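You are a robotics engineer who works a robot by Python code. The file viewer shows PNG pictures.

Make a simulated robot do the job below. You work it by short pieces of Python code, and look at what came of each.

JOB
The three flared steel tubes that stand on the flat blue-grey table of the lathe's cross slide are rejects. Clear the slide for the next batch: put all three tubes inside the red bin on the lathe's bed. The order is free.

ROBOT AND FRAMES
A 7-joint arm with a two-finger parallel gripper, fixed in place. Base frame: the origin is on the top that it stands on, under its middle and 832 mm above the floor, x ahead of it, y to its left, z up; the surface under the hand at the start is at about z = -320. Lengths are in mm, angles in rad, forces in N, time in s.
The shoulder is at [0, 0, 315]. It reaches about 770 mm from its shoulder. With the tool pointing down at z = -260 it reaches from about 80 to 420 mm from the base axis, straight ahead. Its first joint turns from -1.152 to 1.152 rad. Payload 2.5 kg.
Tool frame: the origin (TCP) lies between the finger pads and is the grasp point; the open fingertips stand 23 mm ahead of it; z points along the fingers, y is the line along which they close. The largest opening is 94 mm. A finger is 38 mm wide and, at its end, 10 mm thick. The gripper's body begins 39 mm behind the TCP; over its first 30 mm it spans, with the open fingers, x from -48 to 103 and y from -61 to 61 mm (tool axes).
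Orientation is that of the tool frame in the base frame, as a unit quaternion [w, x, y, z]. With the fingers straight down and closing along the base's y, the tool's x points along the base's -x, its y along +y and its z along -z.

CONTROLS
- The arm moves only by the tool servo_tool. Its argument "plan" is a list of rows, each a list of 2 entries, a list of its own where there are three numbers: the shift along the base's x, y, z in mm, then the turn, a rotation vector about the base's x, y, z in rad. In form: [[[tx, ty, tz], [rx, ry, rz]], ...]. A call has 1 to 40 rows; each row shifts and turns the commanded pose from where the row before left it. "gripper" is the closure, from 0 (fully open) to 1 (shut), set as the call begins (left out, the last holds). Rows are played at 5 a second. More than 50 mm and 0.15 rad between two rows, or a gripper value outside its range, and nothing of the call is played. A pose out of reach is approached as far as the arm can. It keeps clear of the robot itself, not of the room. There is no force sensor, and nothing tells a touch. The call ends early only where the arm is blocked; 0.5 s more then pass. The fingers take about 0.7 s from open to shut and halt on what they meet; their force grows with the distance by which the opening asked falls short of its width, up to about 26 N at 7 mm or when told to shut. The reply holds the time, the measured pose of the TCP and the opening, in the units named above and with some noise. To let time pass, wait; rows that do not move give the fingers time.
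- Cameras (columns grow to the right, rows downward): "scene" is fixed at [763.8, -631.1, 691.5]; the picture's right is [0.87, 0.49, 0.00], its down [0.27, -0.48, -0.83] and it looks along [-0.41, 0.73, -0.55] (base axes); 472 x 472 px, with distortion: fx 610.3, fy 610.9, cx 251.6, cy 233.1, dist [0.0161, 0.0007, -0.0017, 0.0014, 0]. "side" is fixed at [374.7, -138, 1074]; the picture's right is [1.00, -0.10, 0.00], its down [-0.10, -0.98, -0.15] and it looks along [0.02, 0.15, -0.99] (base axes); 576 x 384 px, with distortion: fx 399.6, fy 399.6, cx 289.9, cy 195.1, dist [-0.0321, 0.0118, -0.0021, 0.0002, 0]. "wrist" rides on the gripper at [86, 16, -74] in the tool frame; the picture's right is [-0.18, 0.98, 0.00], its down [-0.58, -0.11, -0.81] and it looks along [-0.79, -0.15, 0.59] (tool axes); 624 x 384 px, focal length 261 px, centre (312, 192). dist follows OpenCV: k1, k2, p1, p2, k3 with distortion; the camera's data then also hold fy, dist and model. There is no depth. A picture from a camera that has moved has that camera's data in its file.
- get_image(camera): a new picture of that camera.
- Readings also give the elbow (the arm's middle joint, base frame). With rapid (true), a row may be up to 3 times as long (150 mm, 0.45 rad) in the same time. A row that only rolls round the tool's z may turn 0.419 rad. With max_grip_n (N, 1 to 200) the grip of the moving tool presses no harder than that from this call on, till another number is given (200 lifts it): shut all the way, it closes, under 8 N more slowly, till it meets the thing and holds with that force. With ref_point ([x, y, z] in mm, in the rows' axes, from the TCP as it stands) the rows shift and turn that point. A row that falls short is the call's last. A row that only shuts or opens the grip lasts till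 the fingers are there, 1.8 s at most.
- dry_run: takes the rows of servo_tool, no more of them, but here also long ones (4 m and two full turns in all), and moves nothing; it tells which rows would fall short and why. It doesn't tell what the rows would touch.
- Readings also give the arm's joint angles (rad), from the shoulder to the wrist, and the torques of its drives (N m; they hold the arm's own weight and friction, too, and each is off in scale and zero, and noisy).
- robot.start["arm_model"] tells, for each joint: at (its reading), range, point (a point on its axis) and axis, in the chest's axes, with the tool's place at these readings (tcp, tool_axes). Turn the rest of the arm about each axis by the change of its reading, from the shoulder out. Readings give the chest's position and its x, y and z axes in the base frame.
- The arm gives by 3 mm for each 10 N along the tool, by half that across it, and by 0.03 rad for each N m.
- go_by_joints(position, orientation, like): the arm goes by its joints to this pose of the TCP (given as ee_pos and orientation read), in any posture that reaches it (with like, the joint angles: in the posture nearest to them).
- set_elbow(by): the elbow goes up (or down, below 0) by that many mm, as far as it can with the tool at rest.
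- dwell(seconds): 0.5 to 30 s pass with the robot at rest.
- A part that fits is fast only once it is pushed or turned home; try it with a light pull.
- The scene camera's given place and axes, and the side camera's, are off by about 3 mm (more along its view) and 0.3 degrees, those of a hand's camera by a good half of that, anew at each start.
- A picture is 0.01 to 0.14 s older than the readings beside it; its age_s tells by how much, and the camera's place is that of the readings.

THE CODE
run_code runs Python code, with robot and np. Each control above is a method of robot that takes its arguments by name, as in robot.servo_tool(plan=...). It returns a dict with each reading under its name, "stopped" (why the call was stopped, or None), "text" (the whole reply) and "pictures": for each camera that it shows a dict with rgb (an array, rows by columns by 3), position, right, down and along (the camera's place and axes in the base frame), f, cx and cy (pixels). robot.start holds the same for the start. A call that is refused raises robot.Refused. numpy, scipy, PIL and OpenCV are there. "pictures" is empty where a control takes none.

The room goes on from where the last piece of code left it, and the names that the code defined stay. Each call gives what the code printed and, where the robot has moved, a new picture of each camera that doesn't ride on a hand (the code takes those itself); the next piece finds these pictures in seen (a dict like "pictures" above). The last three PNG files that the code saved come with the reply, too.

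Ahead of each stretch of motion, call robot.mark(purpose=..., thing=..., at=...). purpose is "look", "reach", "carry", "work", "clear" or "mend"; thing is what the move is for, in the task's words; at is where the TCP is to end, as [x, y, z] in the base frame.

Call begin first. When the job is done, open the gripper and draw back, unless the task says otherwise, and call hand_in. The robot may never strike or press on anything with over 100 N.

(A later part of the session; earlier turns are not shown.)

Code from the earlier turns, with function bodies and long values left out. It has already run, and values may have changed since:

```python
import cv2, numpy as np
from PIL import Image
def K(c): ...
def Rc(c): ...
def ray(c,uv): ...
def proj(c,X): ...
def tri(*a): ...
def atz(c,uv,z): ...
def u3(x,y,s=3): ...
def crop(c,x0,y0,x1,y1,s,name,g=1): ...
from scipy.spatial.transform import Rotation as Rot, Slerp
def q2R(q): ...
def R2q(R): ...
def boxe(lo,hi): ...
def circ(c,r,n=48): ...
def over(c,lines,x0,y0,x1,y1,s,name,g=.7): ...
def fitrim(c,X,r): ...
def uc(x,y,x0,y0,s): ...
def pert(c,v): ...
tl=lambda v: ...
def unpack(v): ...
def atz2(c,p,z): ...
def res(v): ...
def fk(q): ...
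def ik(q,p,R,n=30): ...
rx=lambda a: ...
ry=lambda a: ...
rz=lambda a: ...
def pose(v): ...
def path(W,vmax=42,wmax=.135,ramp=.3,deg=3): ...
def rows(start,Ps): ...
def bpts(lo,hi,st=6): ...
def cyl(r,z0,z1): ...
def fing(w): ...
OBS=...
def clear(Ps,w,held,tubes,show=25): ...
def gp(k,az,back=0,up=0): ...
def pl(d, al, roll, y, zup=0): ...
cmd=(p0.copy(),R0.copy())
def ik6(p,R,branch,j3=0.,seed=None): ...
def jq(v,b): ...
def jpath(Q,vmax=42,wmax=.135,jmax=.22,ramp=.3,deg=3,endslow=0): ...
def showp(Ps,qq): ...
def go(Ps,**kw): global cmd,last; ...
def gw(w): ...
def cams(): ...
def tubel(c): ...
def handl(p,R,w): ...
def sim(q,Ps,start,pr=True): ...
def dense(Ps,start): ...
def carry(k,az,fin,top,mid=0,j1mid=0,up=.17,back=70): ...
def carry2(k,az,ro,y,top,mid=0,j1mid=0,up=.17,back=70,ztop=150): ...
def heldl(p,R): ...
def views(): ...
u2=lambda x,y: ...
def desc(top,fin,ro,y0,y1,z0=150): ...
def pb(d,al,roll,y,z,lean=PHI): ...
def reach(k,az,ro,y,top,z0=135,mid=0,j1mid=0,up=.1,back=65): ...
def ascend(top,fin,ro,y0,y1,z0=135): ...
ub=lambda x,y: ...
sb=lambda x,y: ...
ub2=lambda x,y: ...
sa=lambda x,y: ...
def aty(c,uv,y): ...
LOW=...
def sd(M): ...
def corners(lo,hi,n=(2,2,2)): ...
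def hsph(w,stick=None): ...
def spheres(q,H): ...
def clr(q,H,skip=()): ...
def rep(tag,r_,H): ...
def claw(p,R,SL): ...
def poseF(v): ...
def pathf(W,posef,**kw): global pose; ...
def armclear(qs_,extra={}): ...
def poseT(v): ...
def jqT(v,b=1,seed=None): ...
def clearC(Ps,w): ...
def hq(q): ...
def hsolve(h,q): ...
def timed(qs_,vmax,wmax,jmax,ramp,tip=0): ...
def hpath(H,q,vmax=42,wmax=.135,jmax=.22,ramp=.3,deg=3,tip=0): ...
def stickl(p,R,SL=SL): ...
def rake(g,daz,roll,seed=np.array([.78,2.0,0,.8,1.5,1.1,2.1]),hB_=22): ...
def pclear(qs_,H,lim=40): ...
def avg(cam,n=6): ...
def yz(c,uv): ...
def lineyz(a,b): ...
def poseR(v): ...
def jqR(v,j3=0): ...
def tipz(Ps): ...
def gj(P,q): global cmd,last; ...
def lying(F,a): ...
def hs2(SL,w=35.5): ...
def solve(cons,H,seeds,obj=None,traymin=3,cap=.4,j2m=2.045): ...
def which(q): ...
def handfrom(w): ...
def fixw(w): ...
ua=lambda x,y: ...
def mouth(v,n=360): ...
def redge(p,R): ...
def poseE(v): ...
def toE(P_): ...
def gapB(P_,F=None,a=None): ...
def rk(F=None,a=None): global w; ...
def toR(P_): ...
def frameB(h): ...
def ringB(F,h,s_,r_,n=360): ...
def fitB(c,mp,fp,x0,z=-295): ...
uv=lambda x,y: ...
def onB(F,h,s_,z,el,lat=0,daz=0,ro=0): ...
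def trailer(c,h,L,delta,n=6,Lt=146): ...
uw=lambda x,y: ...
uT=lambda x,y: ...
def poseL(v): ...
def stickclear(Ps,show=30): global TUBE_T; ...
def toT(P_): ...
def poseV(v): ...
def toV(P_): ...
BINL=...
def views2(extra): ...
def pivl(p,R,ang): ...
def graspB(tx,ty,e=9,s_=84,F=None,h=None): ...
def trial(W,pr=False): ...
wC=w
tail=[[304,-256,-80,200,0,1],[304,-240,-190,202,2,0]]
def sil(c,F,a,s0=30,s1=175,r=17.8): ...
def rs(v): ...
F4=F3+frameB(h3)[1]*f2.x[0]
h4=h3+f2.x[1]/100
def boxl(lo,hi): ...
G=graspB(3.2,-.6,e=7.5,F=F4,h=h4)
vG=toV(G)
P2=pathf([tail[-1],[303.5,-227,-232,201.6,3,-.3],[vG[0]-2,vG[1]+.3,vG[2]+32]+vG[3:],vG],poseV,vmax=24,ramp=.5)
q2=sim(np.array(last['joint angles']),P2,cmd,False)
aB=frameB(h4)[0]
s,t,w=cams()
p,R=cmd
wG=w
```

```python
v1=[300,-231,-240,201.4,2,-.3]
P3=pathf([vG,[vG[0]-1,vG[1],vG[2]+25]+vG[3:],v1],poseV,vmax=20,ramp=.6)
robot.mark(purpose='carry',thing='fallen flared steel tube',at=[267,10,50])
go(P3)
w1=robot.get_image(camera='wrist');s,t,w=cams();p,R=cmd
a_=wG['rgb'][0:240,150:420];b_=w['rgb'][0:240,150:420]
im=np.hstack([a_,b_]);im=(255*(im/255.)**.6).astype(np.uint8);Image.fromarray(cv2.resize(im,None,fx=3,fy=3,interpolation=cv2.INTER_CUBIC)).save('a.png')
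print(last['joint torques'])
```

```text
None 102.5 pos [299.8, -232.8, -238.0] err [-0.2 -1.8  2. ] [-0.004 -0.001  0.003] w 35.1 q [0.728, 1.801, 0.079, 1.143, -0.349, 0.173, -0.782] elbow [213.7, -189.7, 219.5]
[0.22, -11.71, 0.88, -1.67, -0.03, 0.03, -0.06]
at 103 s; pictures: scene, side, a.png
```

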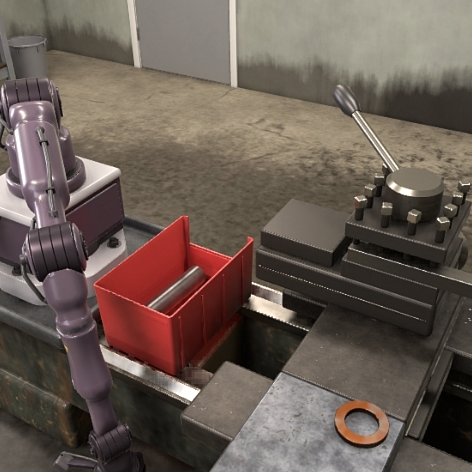

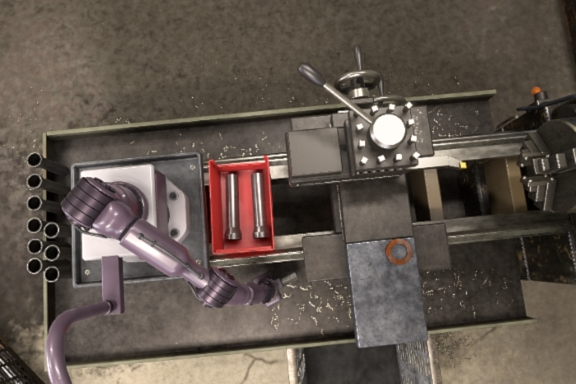

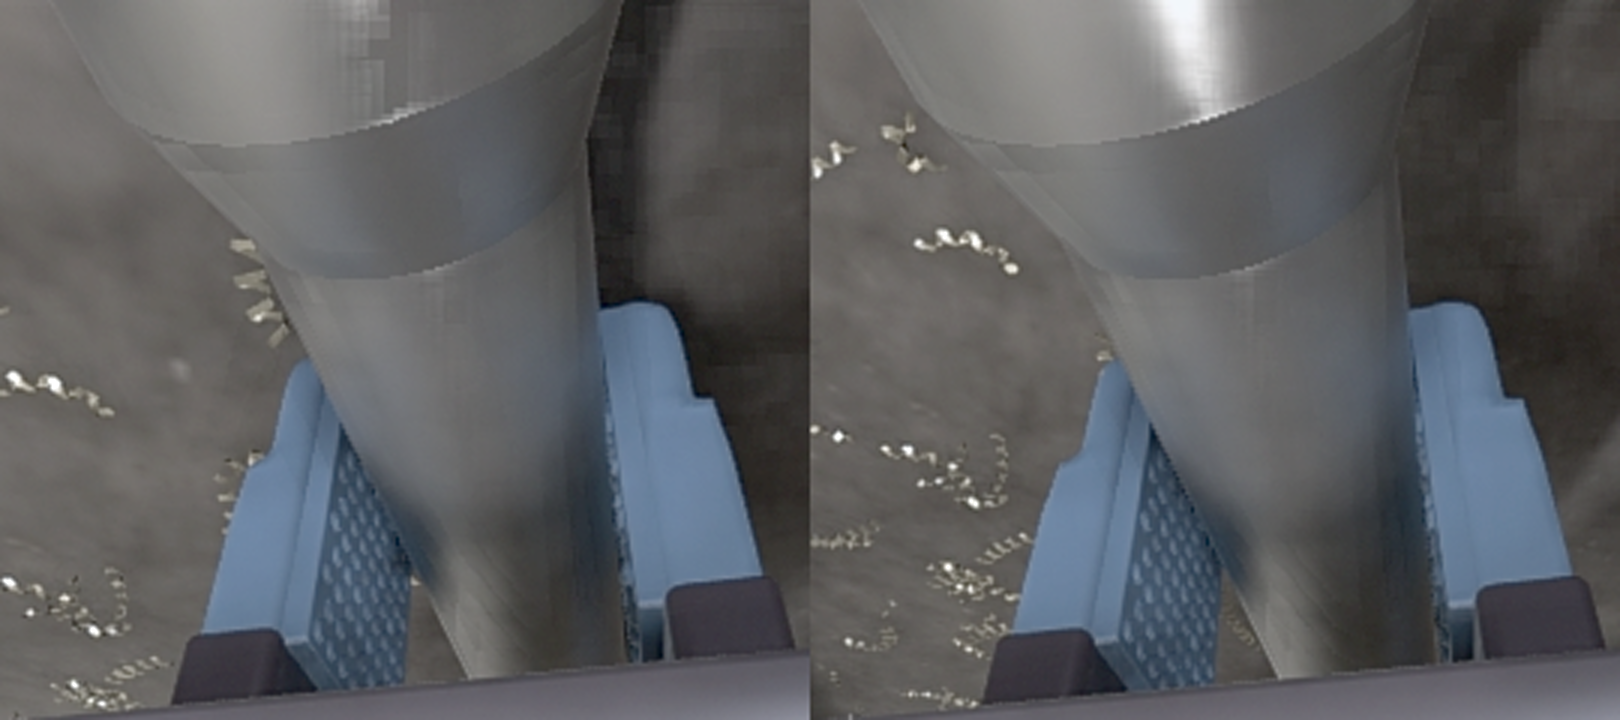

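```python
pG=np.array([301.2,-225.9,-289.6]);RG_=Rot.from_rotvec([.005,0,.004]).as_matrix()@poseV(vG)[1]
Fw=F4+aB*2.5+[0,0,-1];Ft=RG_.T@(Fw-pG);at_=RG_.T@aB;Ft[1]=0;at_[1]=0;at_/=np.linalg.norm(at_);print(Ft,at_,Ft+at_*175)
u_=np.array([0,1.,0]);v_=np.cross(at_,u_)
TUBE_T=np.array([Ft+at_*s_+np.interp(s_,[0,15,29,175],[23.5,23.5,17.8,17.8])*(u_*np.cos(k)+v_*np.sin(k)) for s_ in [0,8,15,22,29]+list(np.linspace(38,175,16)) for k in np.linspace(0,2*np.pi,20,endpoint=False)])
# tubes in the bin
FC=np.array([228.,-79,10.5]);aC=np.array([.045,1,-.033]);FA=np.array([297.,-81,10.5]);aA=np.array([.05,1,-.033])
over(t,lying(FC,aC)+lying(FA,aA)+BINL,200,150,285,265,10,'a.png')
over(wC,lying(FC,aC)+lying(FA,aA)+sil(wC,FC,aC/np.linalg.norm(aC),30,165)+sil(wC,FA,aA/np.linalg.norm(aA),30,165),200,0,430,230,5,'b.png')
```

```text
[79.652  0.     2.512] [-0.996  0.     0.085] [-94.714   0.     17.388]
at 103 s; pictures: a.png, b.png
```

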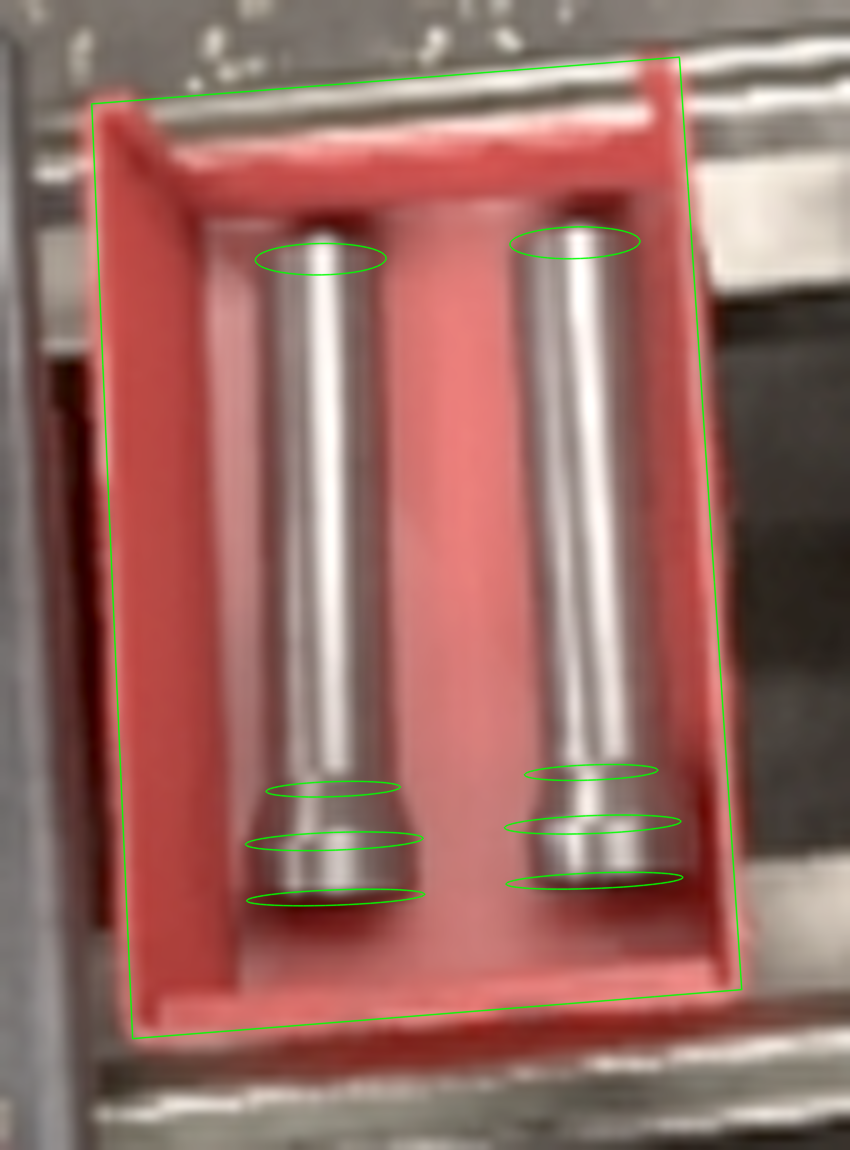

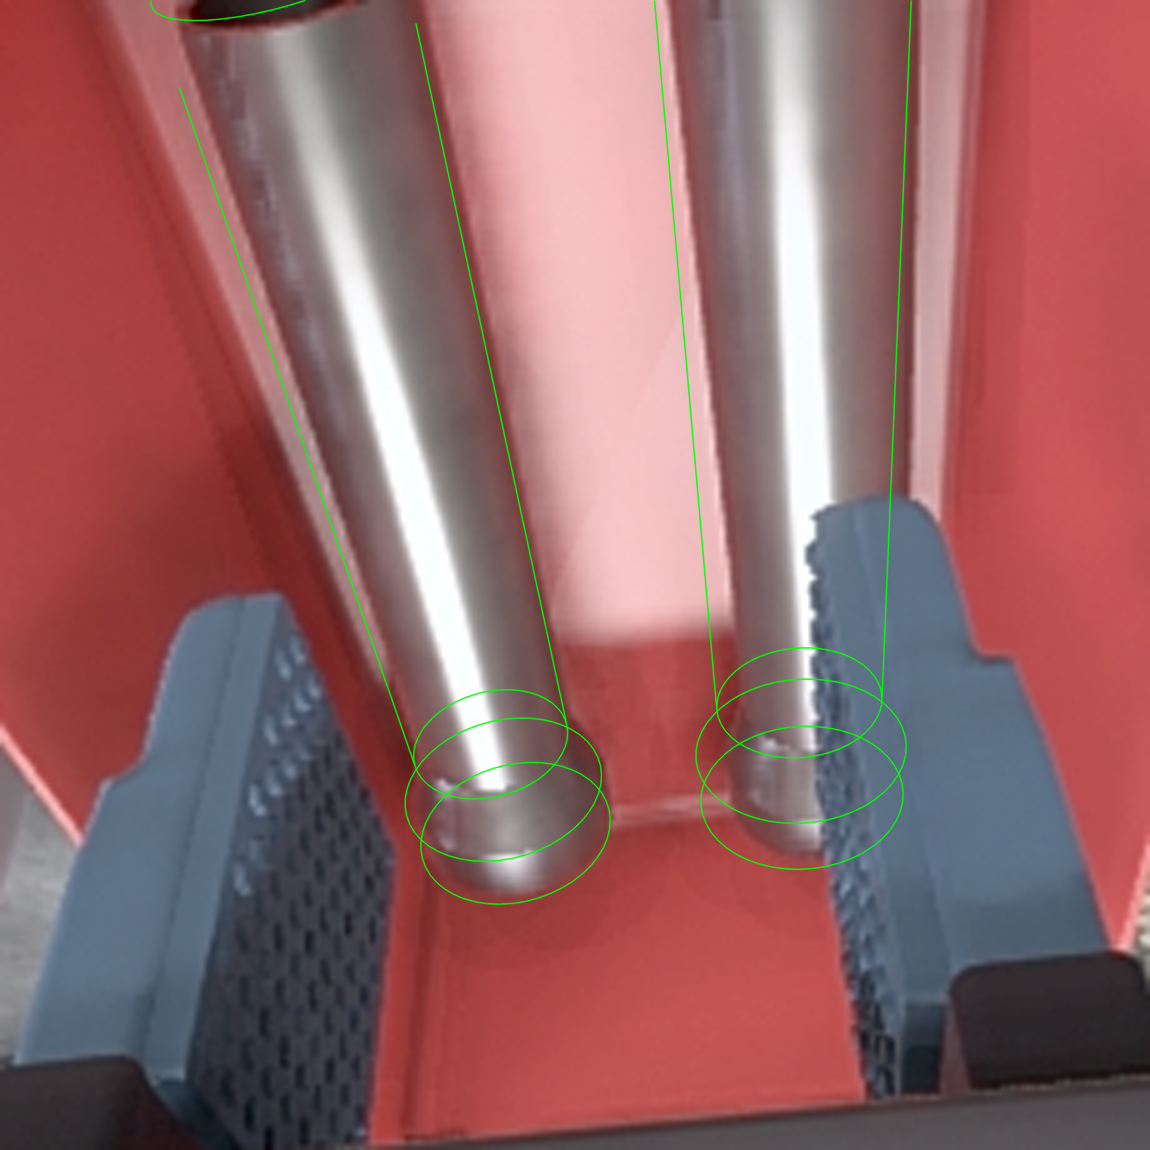

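```python
FC=np.array([228.5,-78,10.5]);aC=np.array([.051,1,-.033]);FA=np.array([303.,-79,10.5]);aA=np.array([.026,1,-.033])
vE=[269.3,11,50.5,87.8,0,3.0]
Wc=[v1,[292,-256,-160,201,0,0],[286,-272,-40,198,-2,2],[282,-272,80,178,-2,2],[276,-250,180,130,-1,1],[267,-150,185,92,0,0],[266,-50,180,87.8,0,1],[269,14,178,87.8,0,2],[269.3,11,110,87.8,0,3],vE]
P4=pathf(Wc,poseV,vmax=33,wmax=.11,ramp=.25)
q4=sim(np.array(last['joint angles']),P4,cmd)
keep=dict(OBS);OBS.pop('A');OBS.update({'L'+k:v for k,v in LOW.items() if k not in ('bin',)})
print(clear(dense(P4,cmd),35.2,True,[],show=35));OBS.clear();OBS.update(keep)
print(pclear(q4[:20],hsph(36)),armclear(q4))
Pe=poseV(vE);print('tube ends',(Pe[1]@Ft+Pe[0]).round(1),(Pe[1]@(Ft+175*at_)+Pe[0]).round(1))
def dtube(M,F,a):
    a=a/np.linalg.norm(a);s_=np.clip((M-F)@a,0,175);return (np.linalg.norm(M-F-np.outer(s_,a),axis=1)-np.interp(s_,[0,15,29,175],[23.5,23.5,17.8,17.8])).min()
for nm,M in (('fing35',fing(35.2)),('fing44',fing(44)),('tube',TUBE_T)):
    M=M@Pe[1].T+Pe[0];print(nm,round(dtube(M,FC,aC),1),round(dtube(M,FA,aA),1))
print(robot.dry_run(plan=rows(cmd,P4))['text'][:400])
```

```text
0 [ 300. -232. -239.] [ 0.73  1.79  0.08  1.15 -0.35  0.18 -0.78] [ 215. -190.  223.]
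1 [ 298. -236. -226.] [ 0.74  1.74  0.08  1.2  -0.35  0.18 -0.78] [ 217. -194.  236.]
2 [ 296. -242. -204.] [ 0.75  1.67  0.08  1.28 -0.35  0.19 -0.78] [ 218. -200.  258.]
3 [ 294. -249. -175.] [ 0.77  1.57  0.07  1.38 -0.35  0.2  -0.79] [ 217. -207.  287.]
4 [ 292. -256. -144.] [ 0.79  1.47  0.08  1.47 -0.35  0.22 -0.79] [ 214. -212.  317.]
5 [ 290. -261. -113.] [ 0.81  1.37  0.09  1.54 -0.34  0.26 -0.79] [ 209. -215.  347.]
6 [ 288. -265.  -81.] [ 0.83  1.28  0.1   1.61 -0.33  0.29 -0.78] [ 202. -215.  375.]
7 [ 287. -268.  -50.] [ 0.84  1.18  0.11  1.68 -0.31  0.34 -0.77] [ 194. -213.  403.]
8 [ 285. -270.  -18.] [ 0.85  1.09  0.12  1.73 -0.28  0.38 -0.74] [ 185. -208.  430.]
9 [ 284. -271.   14.] [ 0.86  0.99  0.12  1.78 -0.24  0.43 -0.7 ] [ 176. -199.  456.]
10 [ 283. -270.   44.] [ 0.85  0.9   0.11  1.82 -0.19  0.48 -0.63] [ 168. -188.  479.]
11 [ 282. -269.   67.] [ 0.84  0.83  0.1   1.85 -0.15  0.51 -0.56] [ 162. -177.  497.]
12 [ 281. -267.   86.] [ 0.83  0.77  0.08  1.88 -0.11  0.54 -0.48] [ 157. -167.  511.]
13 [ 280. -264.  103.] [ 0.81  0.72  0.06  1.9  -0.07  0.57 -0.4 ] [ 152. -156.  522.]
14 [ 279. -261.  117.] [ 0.78  0.67  0.04  1.92 -0.04  0.59 -0.32] [ 149. -146.  532.]
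15 [ 278. -257.  130.] [ 0.76  0.63  0.01  1.94 -0.01  0.61 -0.23] [ 145. -136.  541.]
16 [ 278. -252.  141.] [ 0.73  0.59 -0.01  1.96  0.02  0.63 -0.14] [ 142. -127.  549.]
17 [ 277. -246.  151.] [ 0.69  0.55 -0.04  1.98  0.04  0.64 -0.04] [ 139. -117.  556.]
18 [ 276. -238.  160.] [ 0.66  0.52 -0.07  2.    0.06  0.65  0.06] [ 135. -107.  562.]
19 [ 275. -229.  167.] [ 0.62  0.48 -0.09  2.03  0.08  0.65  0.17] [132. -97. 568.]
20 [ 273. -218.  172.] [ 0.57  0.45 -0.12  2.07  0.09  0.65  0.29] [129. -87. 573.]
21 [ 272. -205.  176.] [ 0.52  0.42 -0.14  2.11  0.1   0.64  0.41] [126. -77. 578.]
22 [ 271. -189.  179.] [ 0.46  0.39 -0.17  2.15  0.11  0.62  0.54] [122. -66. 582.]
23 [ 269. -169.  180.] [ 0.39  0.36 -0.19  2.2   0.12  0.61  0.69] [118. -55. 587.]
24 [ 268. -143.  180.] [ 0.31  0.32 -0.2   2.25  0.12  0.58  0.86] [113. -42. 591.]
25 [ 267. -111.  180.] [ 0.21  0.29 -0.21  2.31  0.12  0.56  1.03] [107. -29. 595.]
26 [267. -79. 179.] [ 0.12  0.27 -0.19  2.35  0.12  0.54  1.17] [103. -17. 597.]
27 [267. -48. 177.] [ 0.03  0.25 -0.17  2.38  0.12  0.52  1.3 ] [101.  -7. 599.]
28 [268. -16. 173.] [-0.05  0.26 -0.14  2.39  0.13  0.5   1.41] [103.   2. 598.]
29 [269.   6. 152.] [-0.09  0.33 -0.1   2.4   0.18  0.42  1.44] [124.   8. 589.]
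30 [269.  11. 121.] [-0.06  0.45 -0.05  2.39  0.23  0.3   1.4 ] [155.   7. 573.]
31 [269.  11.  94.] [-0.01  0.55 -0.01  2.38  0.25  0.21  1.37] [181.   2. 556.]
32 [269.  11.  74.] [0.01 0.63 0.02 2.37 0.26 0.15 1.35] [200.  -2. 541.]
33 [269.  11.  59.] [0.03 0.69 0.04 2.35 0.26 0.1  1.35] [212.  -5. 529.]
34 [269.  11.  50.] [0.04 0.73 0.05 2.34 0.26 0.08 1.34] [220.  -7. 521.]
35 [269.  11.  48.] [0.04 0.74 0.05 2.34 0.26 0.07 1.34] [222.  -8. 519.]
{('tube', 'bin-y'): (25.6, 62), ('tube', 'backlip'): (18.6, 62), ('fing', 'bin+x'): (32.4, 71), ('tube', 'bin+y'): (16.0, 66), ('hand', 'bin-x'): (19.5, 71), ('hand', 'bin+x'): (15.8, 71), ('hand', 'lip+'): (17.7, 71), ('tube', 'Lflange'): (15.0, 71), ('tube', 'floor'): (23.6, 71)}
{} {'ped': (47.2, 0), 'flange': (44.4, 1), 'mast': (21.2, 0)}
tube ends [272.4  90.6  52.2] [265.7 -82.6  28.2]
fing35 2.7 2.5
fing44 1.2 1.0
tube 0.4 0.5
every row is in reach
at 103 s; pictures: scene, side
```

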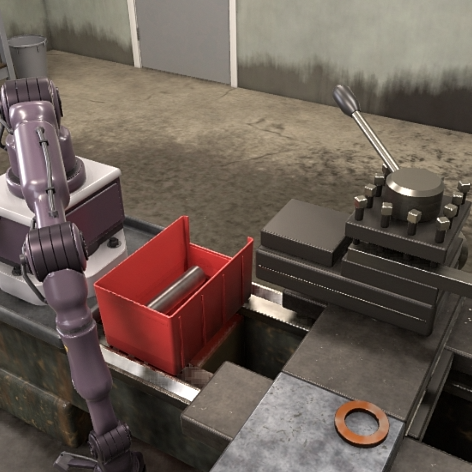

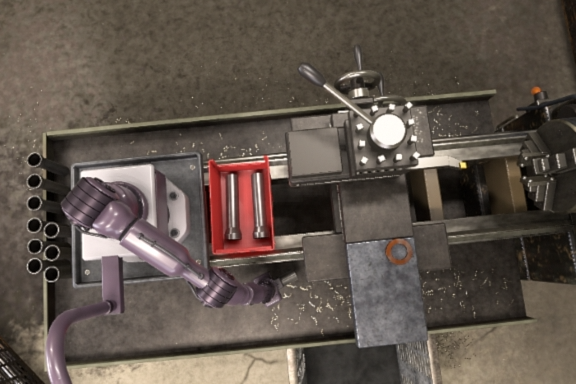

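```python
def chk(vE,tx,ty):
    Wc=[v1,[292,-256,-160,201,0,0],[286,-272,-40,198,-2,2],[282,-272,80,178,-2,2],[276,-250,180,130,-1,1],[267,-150,185,92,0,0],[267,-50,180,87.8,tx/3,ty/3],[vE[0]+2,14,178,87.8,tx*.7,ty*.7],[vE[0]+1.5,11,110,87.8,tx,ty],vE]
    P4=pathf(Wc,poseV,vmax=33,wmax=.11,ramp=.25)
    q4=sim(np.array(last['joint angles']),P4,cmd,False);print(len(P4),q4[-6:].round(2))
    keep=dict(OBS);OBS.pop('A');OBS.update({'L'+k:v for k,v in LOW.items() if k not in ('bin',)})
    print(clear(dense(P4,cmd),35.2,True,[],show=30));OBS.clear();OBS.update(keep)
    Pe=poseV(vE);print('tube ends',(Pe[1]@Ft+Pe[0]).round(1),(Pe[1]@(Ft+175*at_)+Pe[0]).round(1))
    for nm,M in (('fing35',fing(35.2)),('fing44',fing(44)),('tube',TUBE_T)):
        M=M@Pe[1].T+Pe[0];print(nm,round(dtube(M,FC,aC),1),round(dtube(M,FA,aA),1))
    return P4
for tx,ty in ((0,-3),(-2,-2),(-1.5,-1)):
    vE=[269.3,10,51.5,87.8,tx,ty];P4=chk(vE,tx,ty)
```

```text
36 [[-0.21  0.45 -0.15  2.39  0.06  0.31  1.62]
 [-0.19  0.55 -0.13  2.38  0.08  0.22  1.62]
 [-0.18  0.63 -0.11  2.36  0.08  0.15  1.61]
 [-0.16  0.69 -0.1   2.35  0.09  0.11  1.61]
 [-0.16  0.72 -0.09  2.34  0.09  0.08  1.61]
 [-0.16  0.74 -0.09  2.34  0.09  0.08  1.61]]
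{('tube', 'bin-y'): (24.7, 71), ('tube', 'backlip'): (17.9, 60), ('tube', 'bin+y'): (19.1, 65), ('hand', 'bin+x'): (15.3, 71), ('hand', 'bin-x'): (20.4, 71), ('hand', 'lip+'): (14.7, 70), ('tube', 'Lflange'): (25.3, 71)}
tube ends [272.4  89.4  44.8] [265.7 -85.4  39.1]
fing35 4.4 4.3
fing44 3.1 3.1
tube 6.0 5.7
36 [[-0.18  0.46 -0.13  2.37  0.09  0.35  1.59]
 [-0.16  0.56 -0.11  2.36  0.1   0.26  1.58]
 [-0.15  0.64 -0.09  2.34  0.11  0.2   1.57]
 [-0.13  0.69 -0.08  2.33  0.12  0.16  1.57]
 [-0.13  0.73 -0.07  2.32  0.12  0.13  1.56]
 [-0.13  0.74 -0.07  2.32  0.12  0.13  1.56]]
{('tube', 'backlip'): (18.0, 60), ('tube', 'bin-y'): (24.7, 71), ('tube', 'bin+y'): (18.7, 65), ('hand', 'bin+x'): (13.0, 71), ('hand', 'bin-x'): (22.8, 71), ('hand', 'lip+'): (12.8, 71), ('tube', 'Lflange'): (23.8, 71)}
tube ends [272.2  89.5  46.1] [265.1 -85.2  37.6]
fing35 5.3 4.0
fing44 4.4 2.5
tube 4.8 5.3
36 [[-0.16  0.46 -0.12  2.37  0.11  0.34  1.55]
 [-0.14  0.56 -0.09  2.36  0.13  0.25  1.54]
 [-0.12  0.64 -0.07  2.35  0.14  0.19  1.53]
 [-0.1   0.69 -0.06  2.33  0.14  0.14  1.52]
 [-0.1   0.73 -0.05  2.33  0.15  0.12  1.52]
 [-0.09  0.74 -0.05  2.32  0.15  0.11  1.52]]
{('tube', 'backlip'): (18.1, 60), ('tube', 'bin-y'): (24.7, 71), ('tube', 'bin+y'): (18.3, 65), ('hand', 'bin+x'): (13.7, 71), ('hand', 'bin-x'): (22.1, 71), ('hand', 'lip+'): (13.4, 71), ('tube', 'Lflange'): (22.1, 71)}
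tube ends [272.3  89.5  47.5] [265.2 -84.9  35.9]
fing35 5.1 4.1
fing44 4.0 2.6
tube 4.0 4.4
at 103 s; pictures: none, as the robot has not moved
```

```python
vE=[269.3,10.5,50.5,87.8,-1.2,-2];P4=chk(vE,-1.2,-2)
print(robot.dry_run(plan=rows(cmd,P4))['text'][:400])
robot.mark(purpose='carry',thing='fallen flared steel tube, into the red bin',at=[269,10,50])
go(P4)
s,t,w=cams();p,R=cmd
views2(lying(R@Ft+p,R@at_));print(last['joint torques'])
```

```text
36 [[-0.18  0.46 -0.13  2.38  0.09  0.33  1.59]
 [-0.16  0.56 -0.11  2.36  0.11  0.24  1.58]
 [-0.15  0.64 -0.09  2.35  0.11  0.18  1.57]
 [-0.13  0.7  -0.08  2.34  0.12  0.14  1.57]
 [-0.13  0.73 -0.07  2.33  0.12  0.11  1.57]
 [-0.13  0.74 -0.07  2.32  0.12  0.1   1.57]]
{('tube', 'backlip'): (18.0, 60), ('tube', 'bin-y'): (24.9, 60), ('tube', 'bin+y'): (18.4, 66), ('hand', 'bin+x'): (13.7, 71), ('hand', 'bin-x'): (21.5, 71), ('hand', 'lip+'): (13.5, 71), ('tube', 'Lflange'): (22.7, 71)}
tube ends [272.3  90.   45.1] [265.3 -84.7  36.5]
fing35 4.1 3.4
fing44 3.0 1.9
tube 4.3 4.6
every row is in reach
None 110.0 pos [268.6, 9.8, 51.5] err [-0.7 -0.7  1. ] [ 0.001 -0.     0.004] w 35.1 q [-0.124, 0.738, -0.068, 2.327, 0.152, 0.101, 1.527] elbow [221.3, 28.3, 517.1]
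[-0.04, -8.95, -0.1, -1.0, 0.02, -0.05, -0.01]
at 110 s; pictures: scene, side, a.png, b.png, c.png
```

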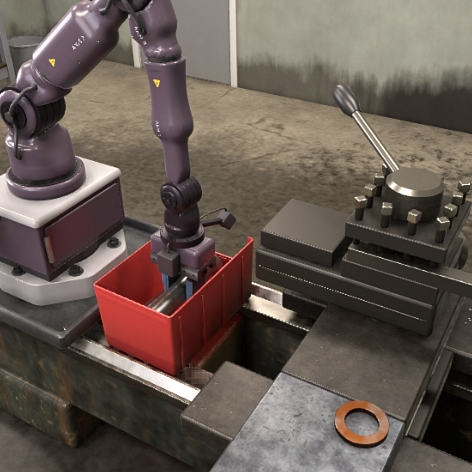

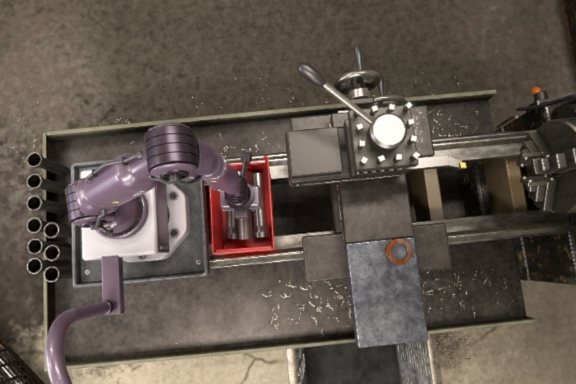

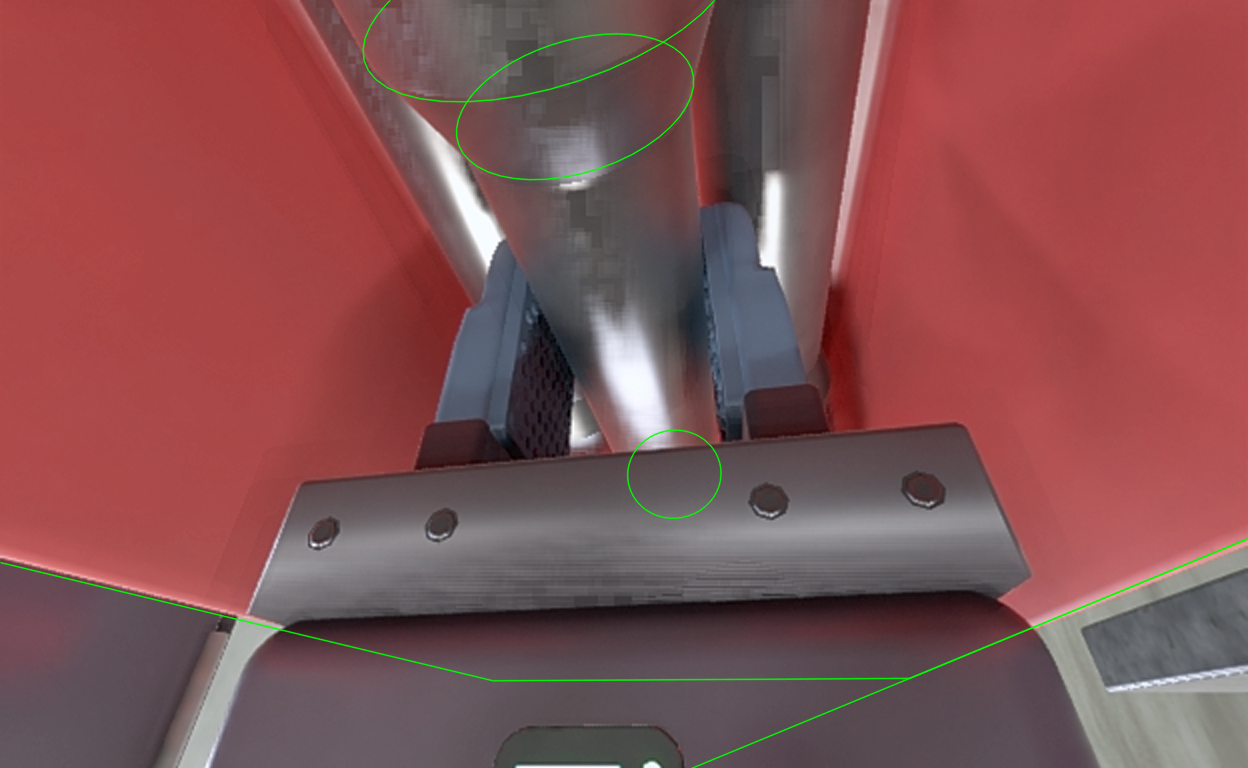

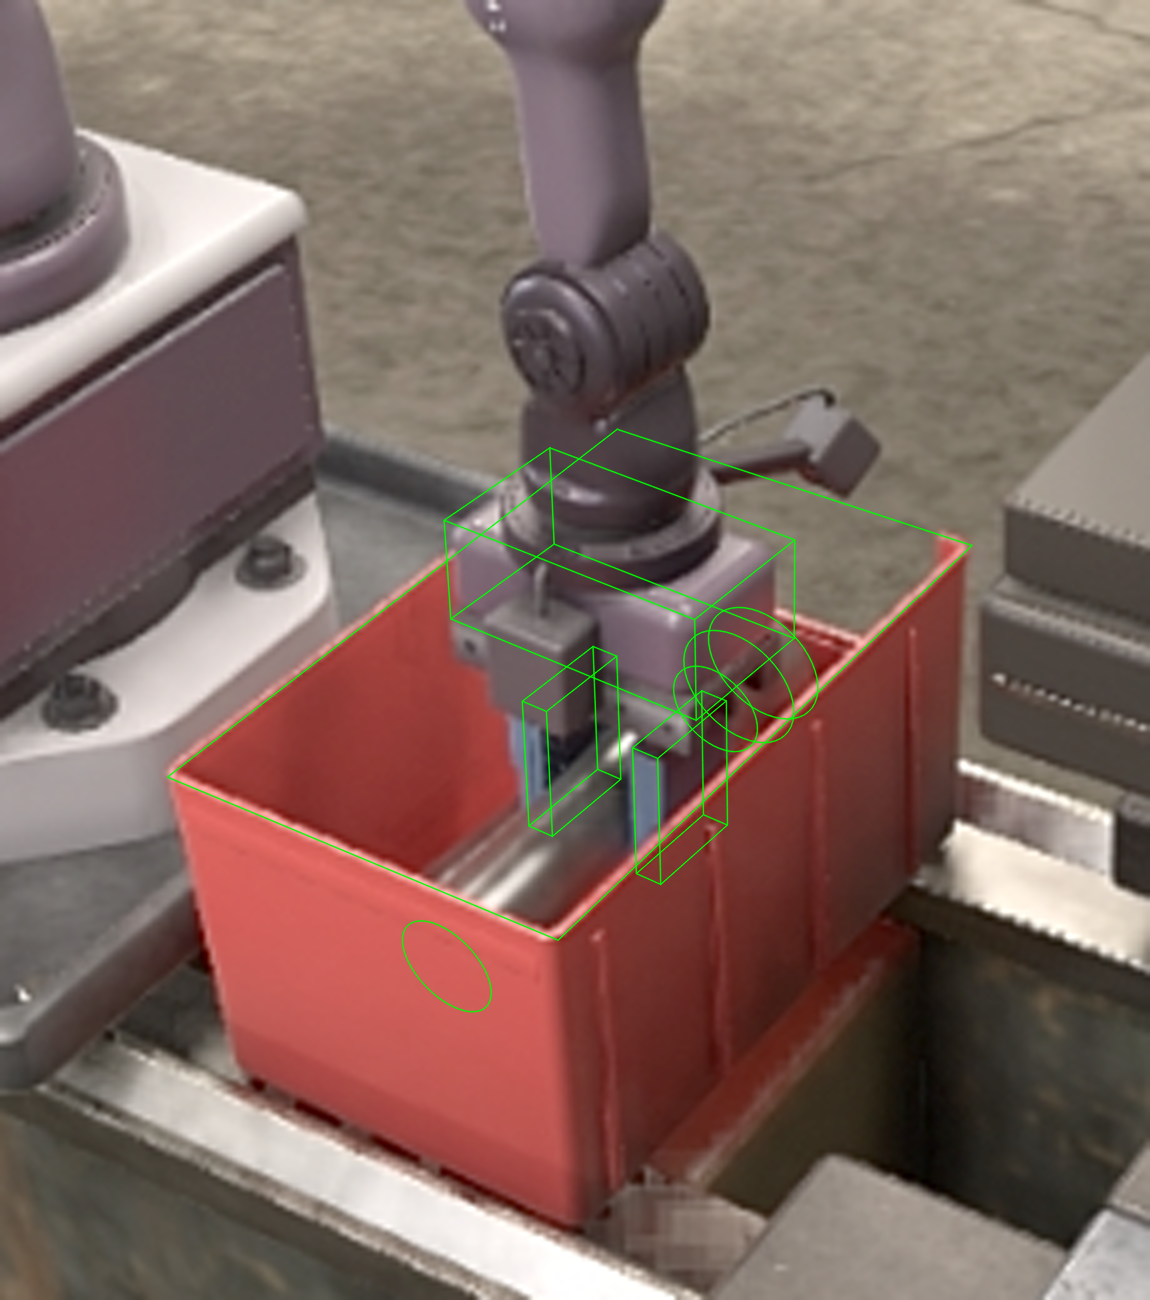

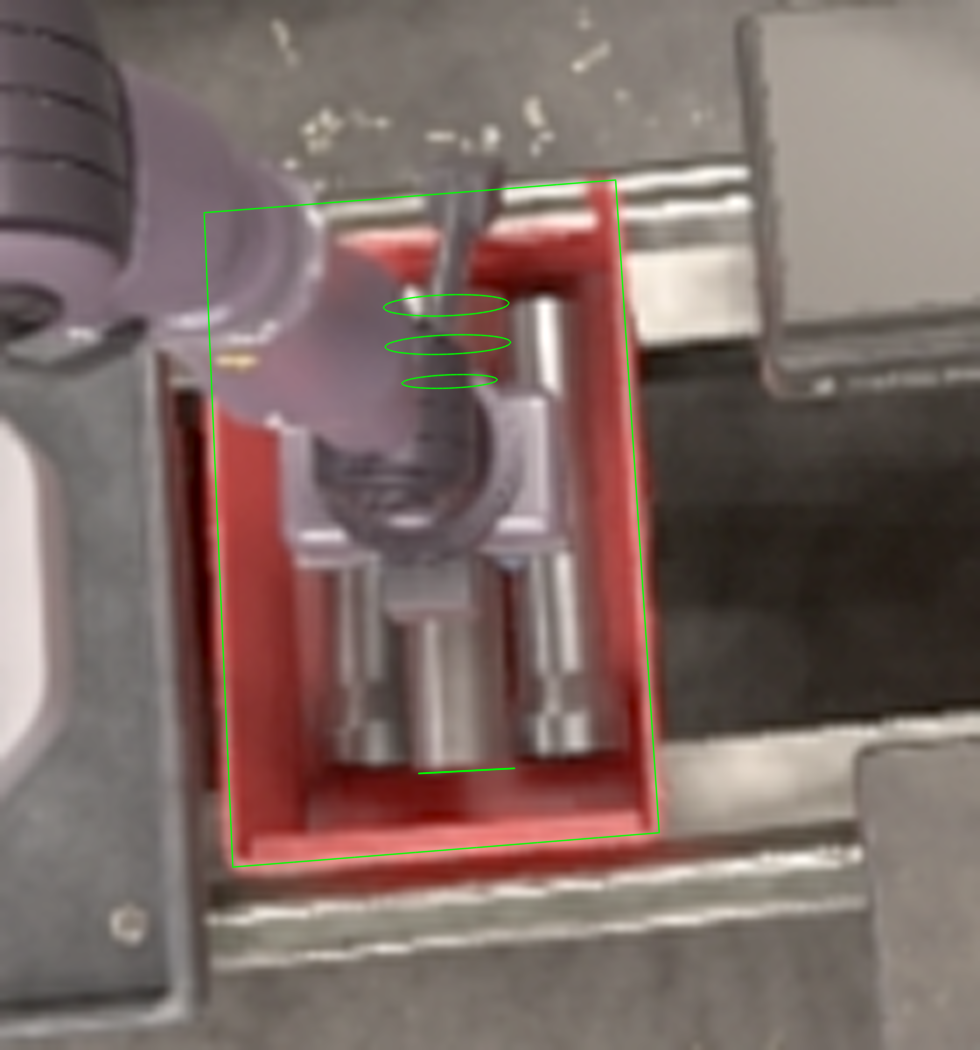

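```python
vF=[268,95,235,87.8,0,0]
robot.mark(purpose='clear',thing='last flared steel tube in the red bin',at=vF[:3])
vU=[269.5,12,135,87.8,-1,-1]
P5=pathf([vE,[270,11,90,87.8,-1.2,-2],vU],poseV,vmax=40,ramp=.3)
go([cmd,cmd,cmd]+P5,gripper=gw(46))
P6=pathf([vU,[269,25,205,87.8,0,0],vF],poseV,vmax=42,ramp=.3)
go(P6,gripper=0.0)
s,t,w=cams();p,R=cmd
crop(w,0,0,624,384,2,'a.png',.8);over(s,BINL,60,130,420,472,3,'b.png');over(t,BINL,180,130,440,360,4,'c.png')
```

```text
None 111.9 pos [269.7, 10.5, 135.1] err [ 0.2 -1.5  0.1] [-0.004 -0.004 -0.001] w 46.0 q [-0.168, 0.415, -0.124, 2.384, 0.087, 0.363, 1.578] elbow [144.8, 21.9, 578.2]
None 113.3 pos [268.8, 93.7, 235.7] err [ 0.8 -1.3  0.7] [-0.001 -0.001  0.002] w 94.0 q [-0.419, 0.119, -0.089, 2.283, 0.017, 0.74, 1.925] elbow [58.4, 21.7, 605.8]
at 113 s; pictures: scene, side, a.png, b.png, c.png
```

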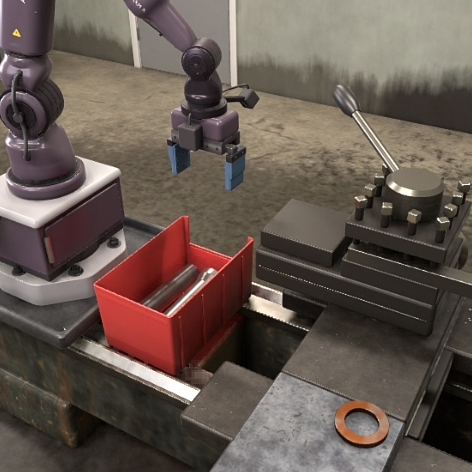

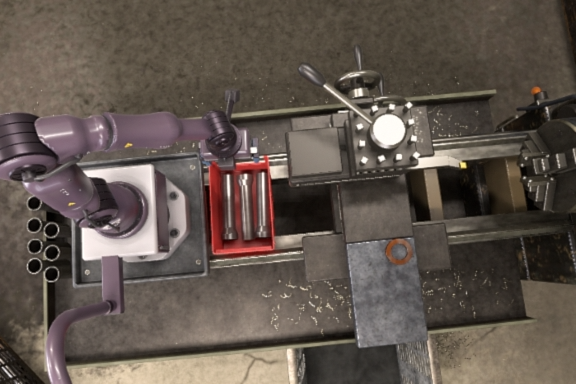

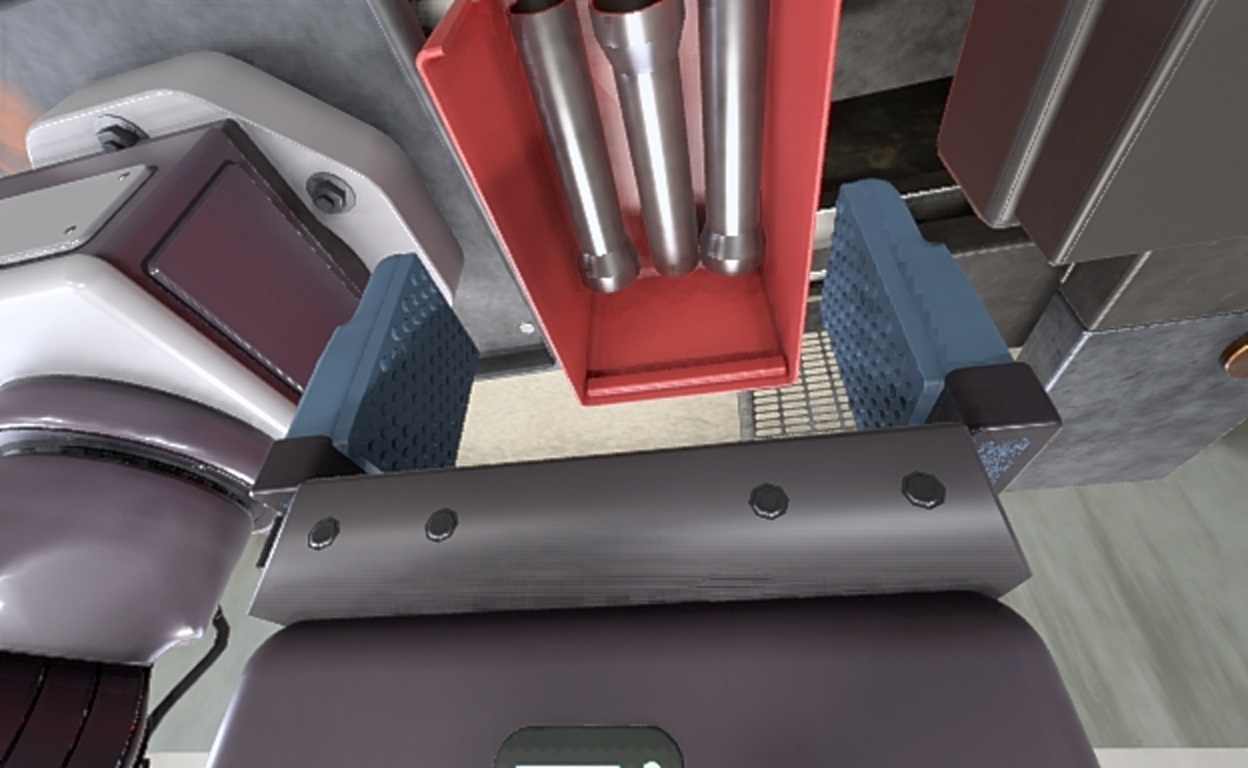

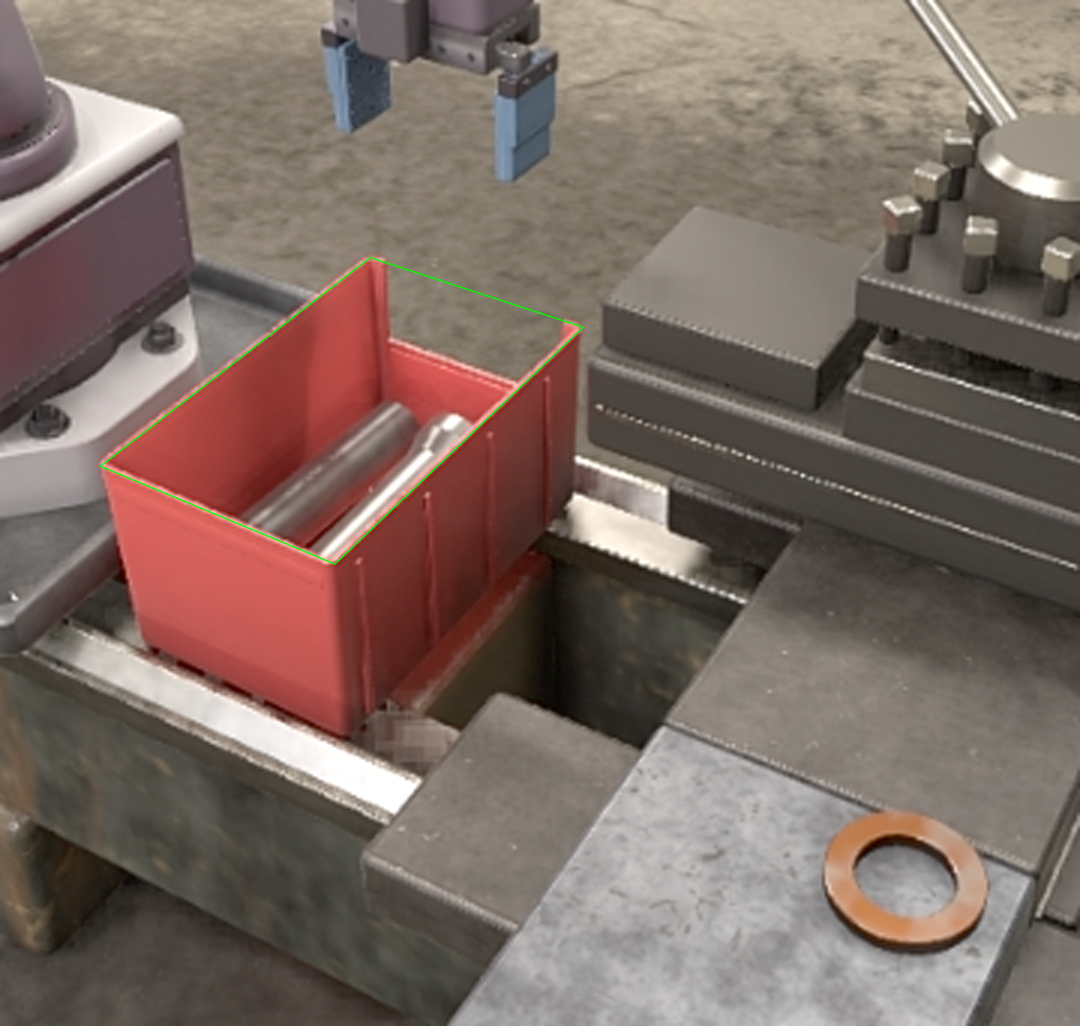

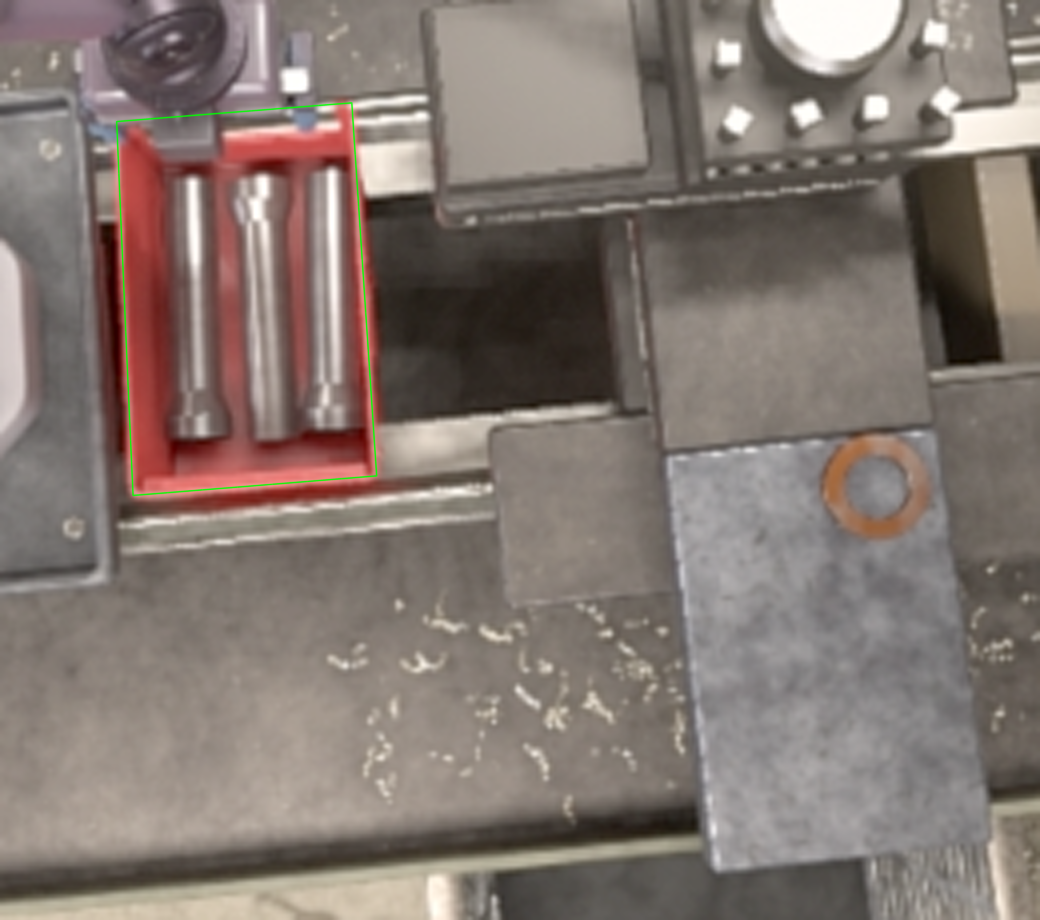

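```python
s2,t2,w2=cams()
P0=robot.start['pictures'];print(list(P0))
for nm,c,fn,k in (('side',t2,'a.png',1.6),('scene',s2,'b.png',1.7)):
    a_=P0[nm]['rgb'];b_=c['rgb'].astype(np.uint8)
    Image.fromarray(cv2.resize(np.hstack([a_,b_]),None,fx=k,fy=k,interpolation=cv2.INTER_CUBIC)).save(fn)
print('bin region change',np.abs(t2['rgb'][165:255,210:275].astype(float)-t['rgb'][165:255,210:275]).mean())
```

```text
['scene', 'wrist', 'side']
bin region change 0.485014245014245
at 113 s; pictures: a.png, b.png
```

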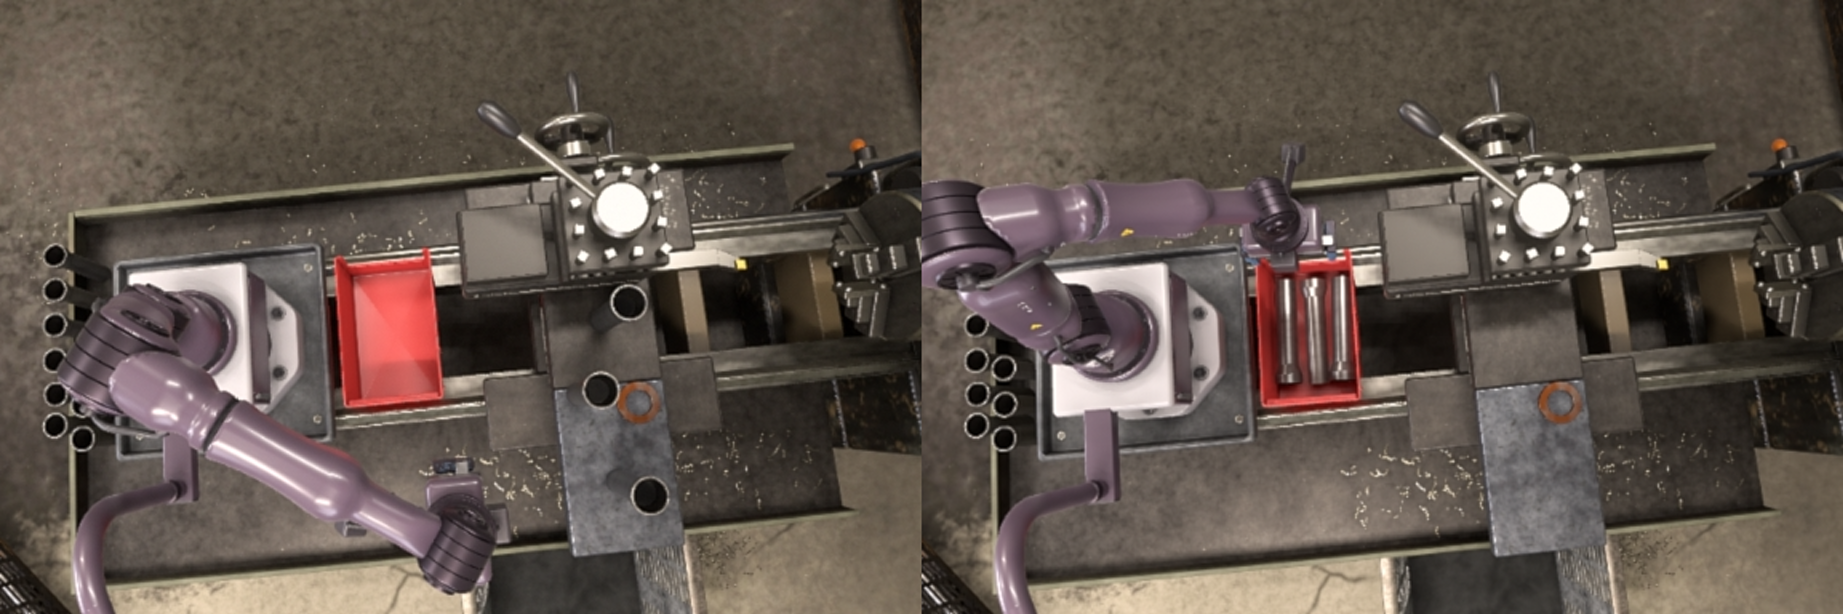

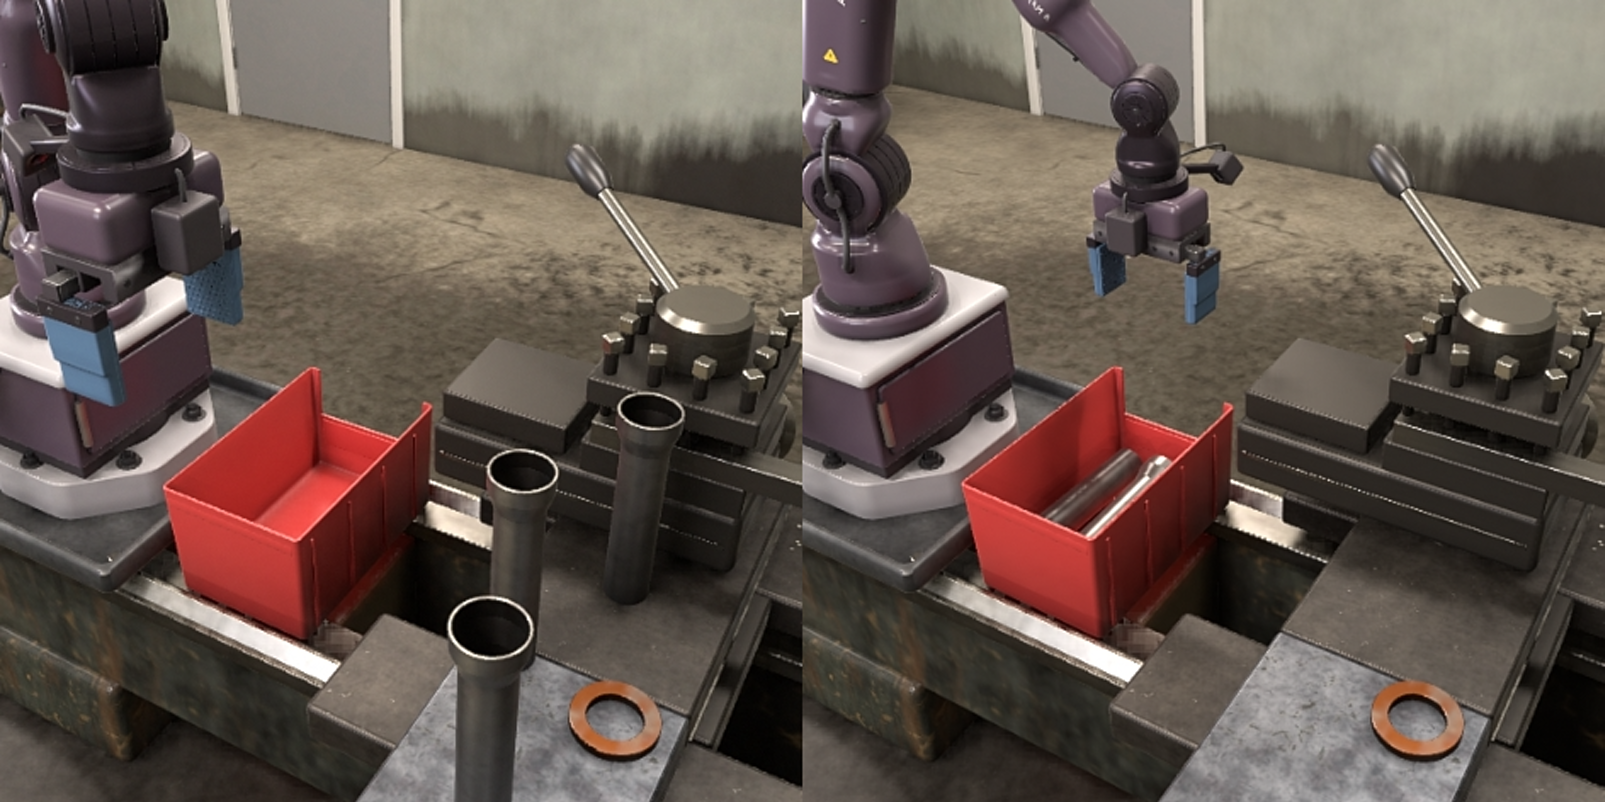

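Request:
hand_in()

```text
Handed in.
```

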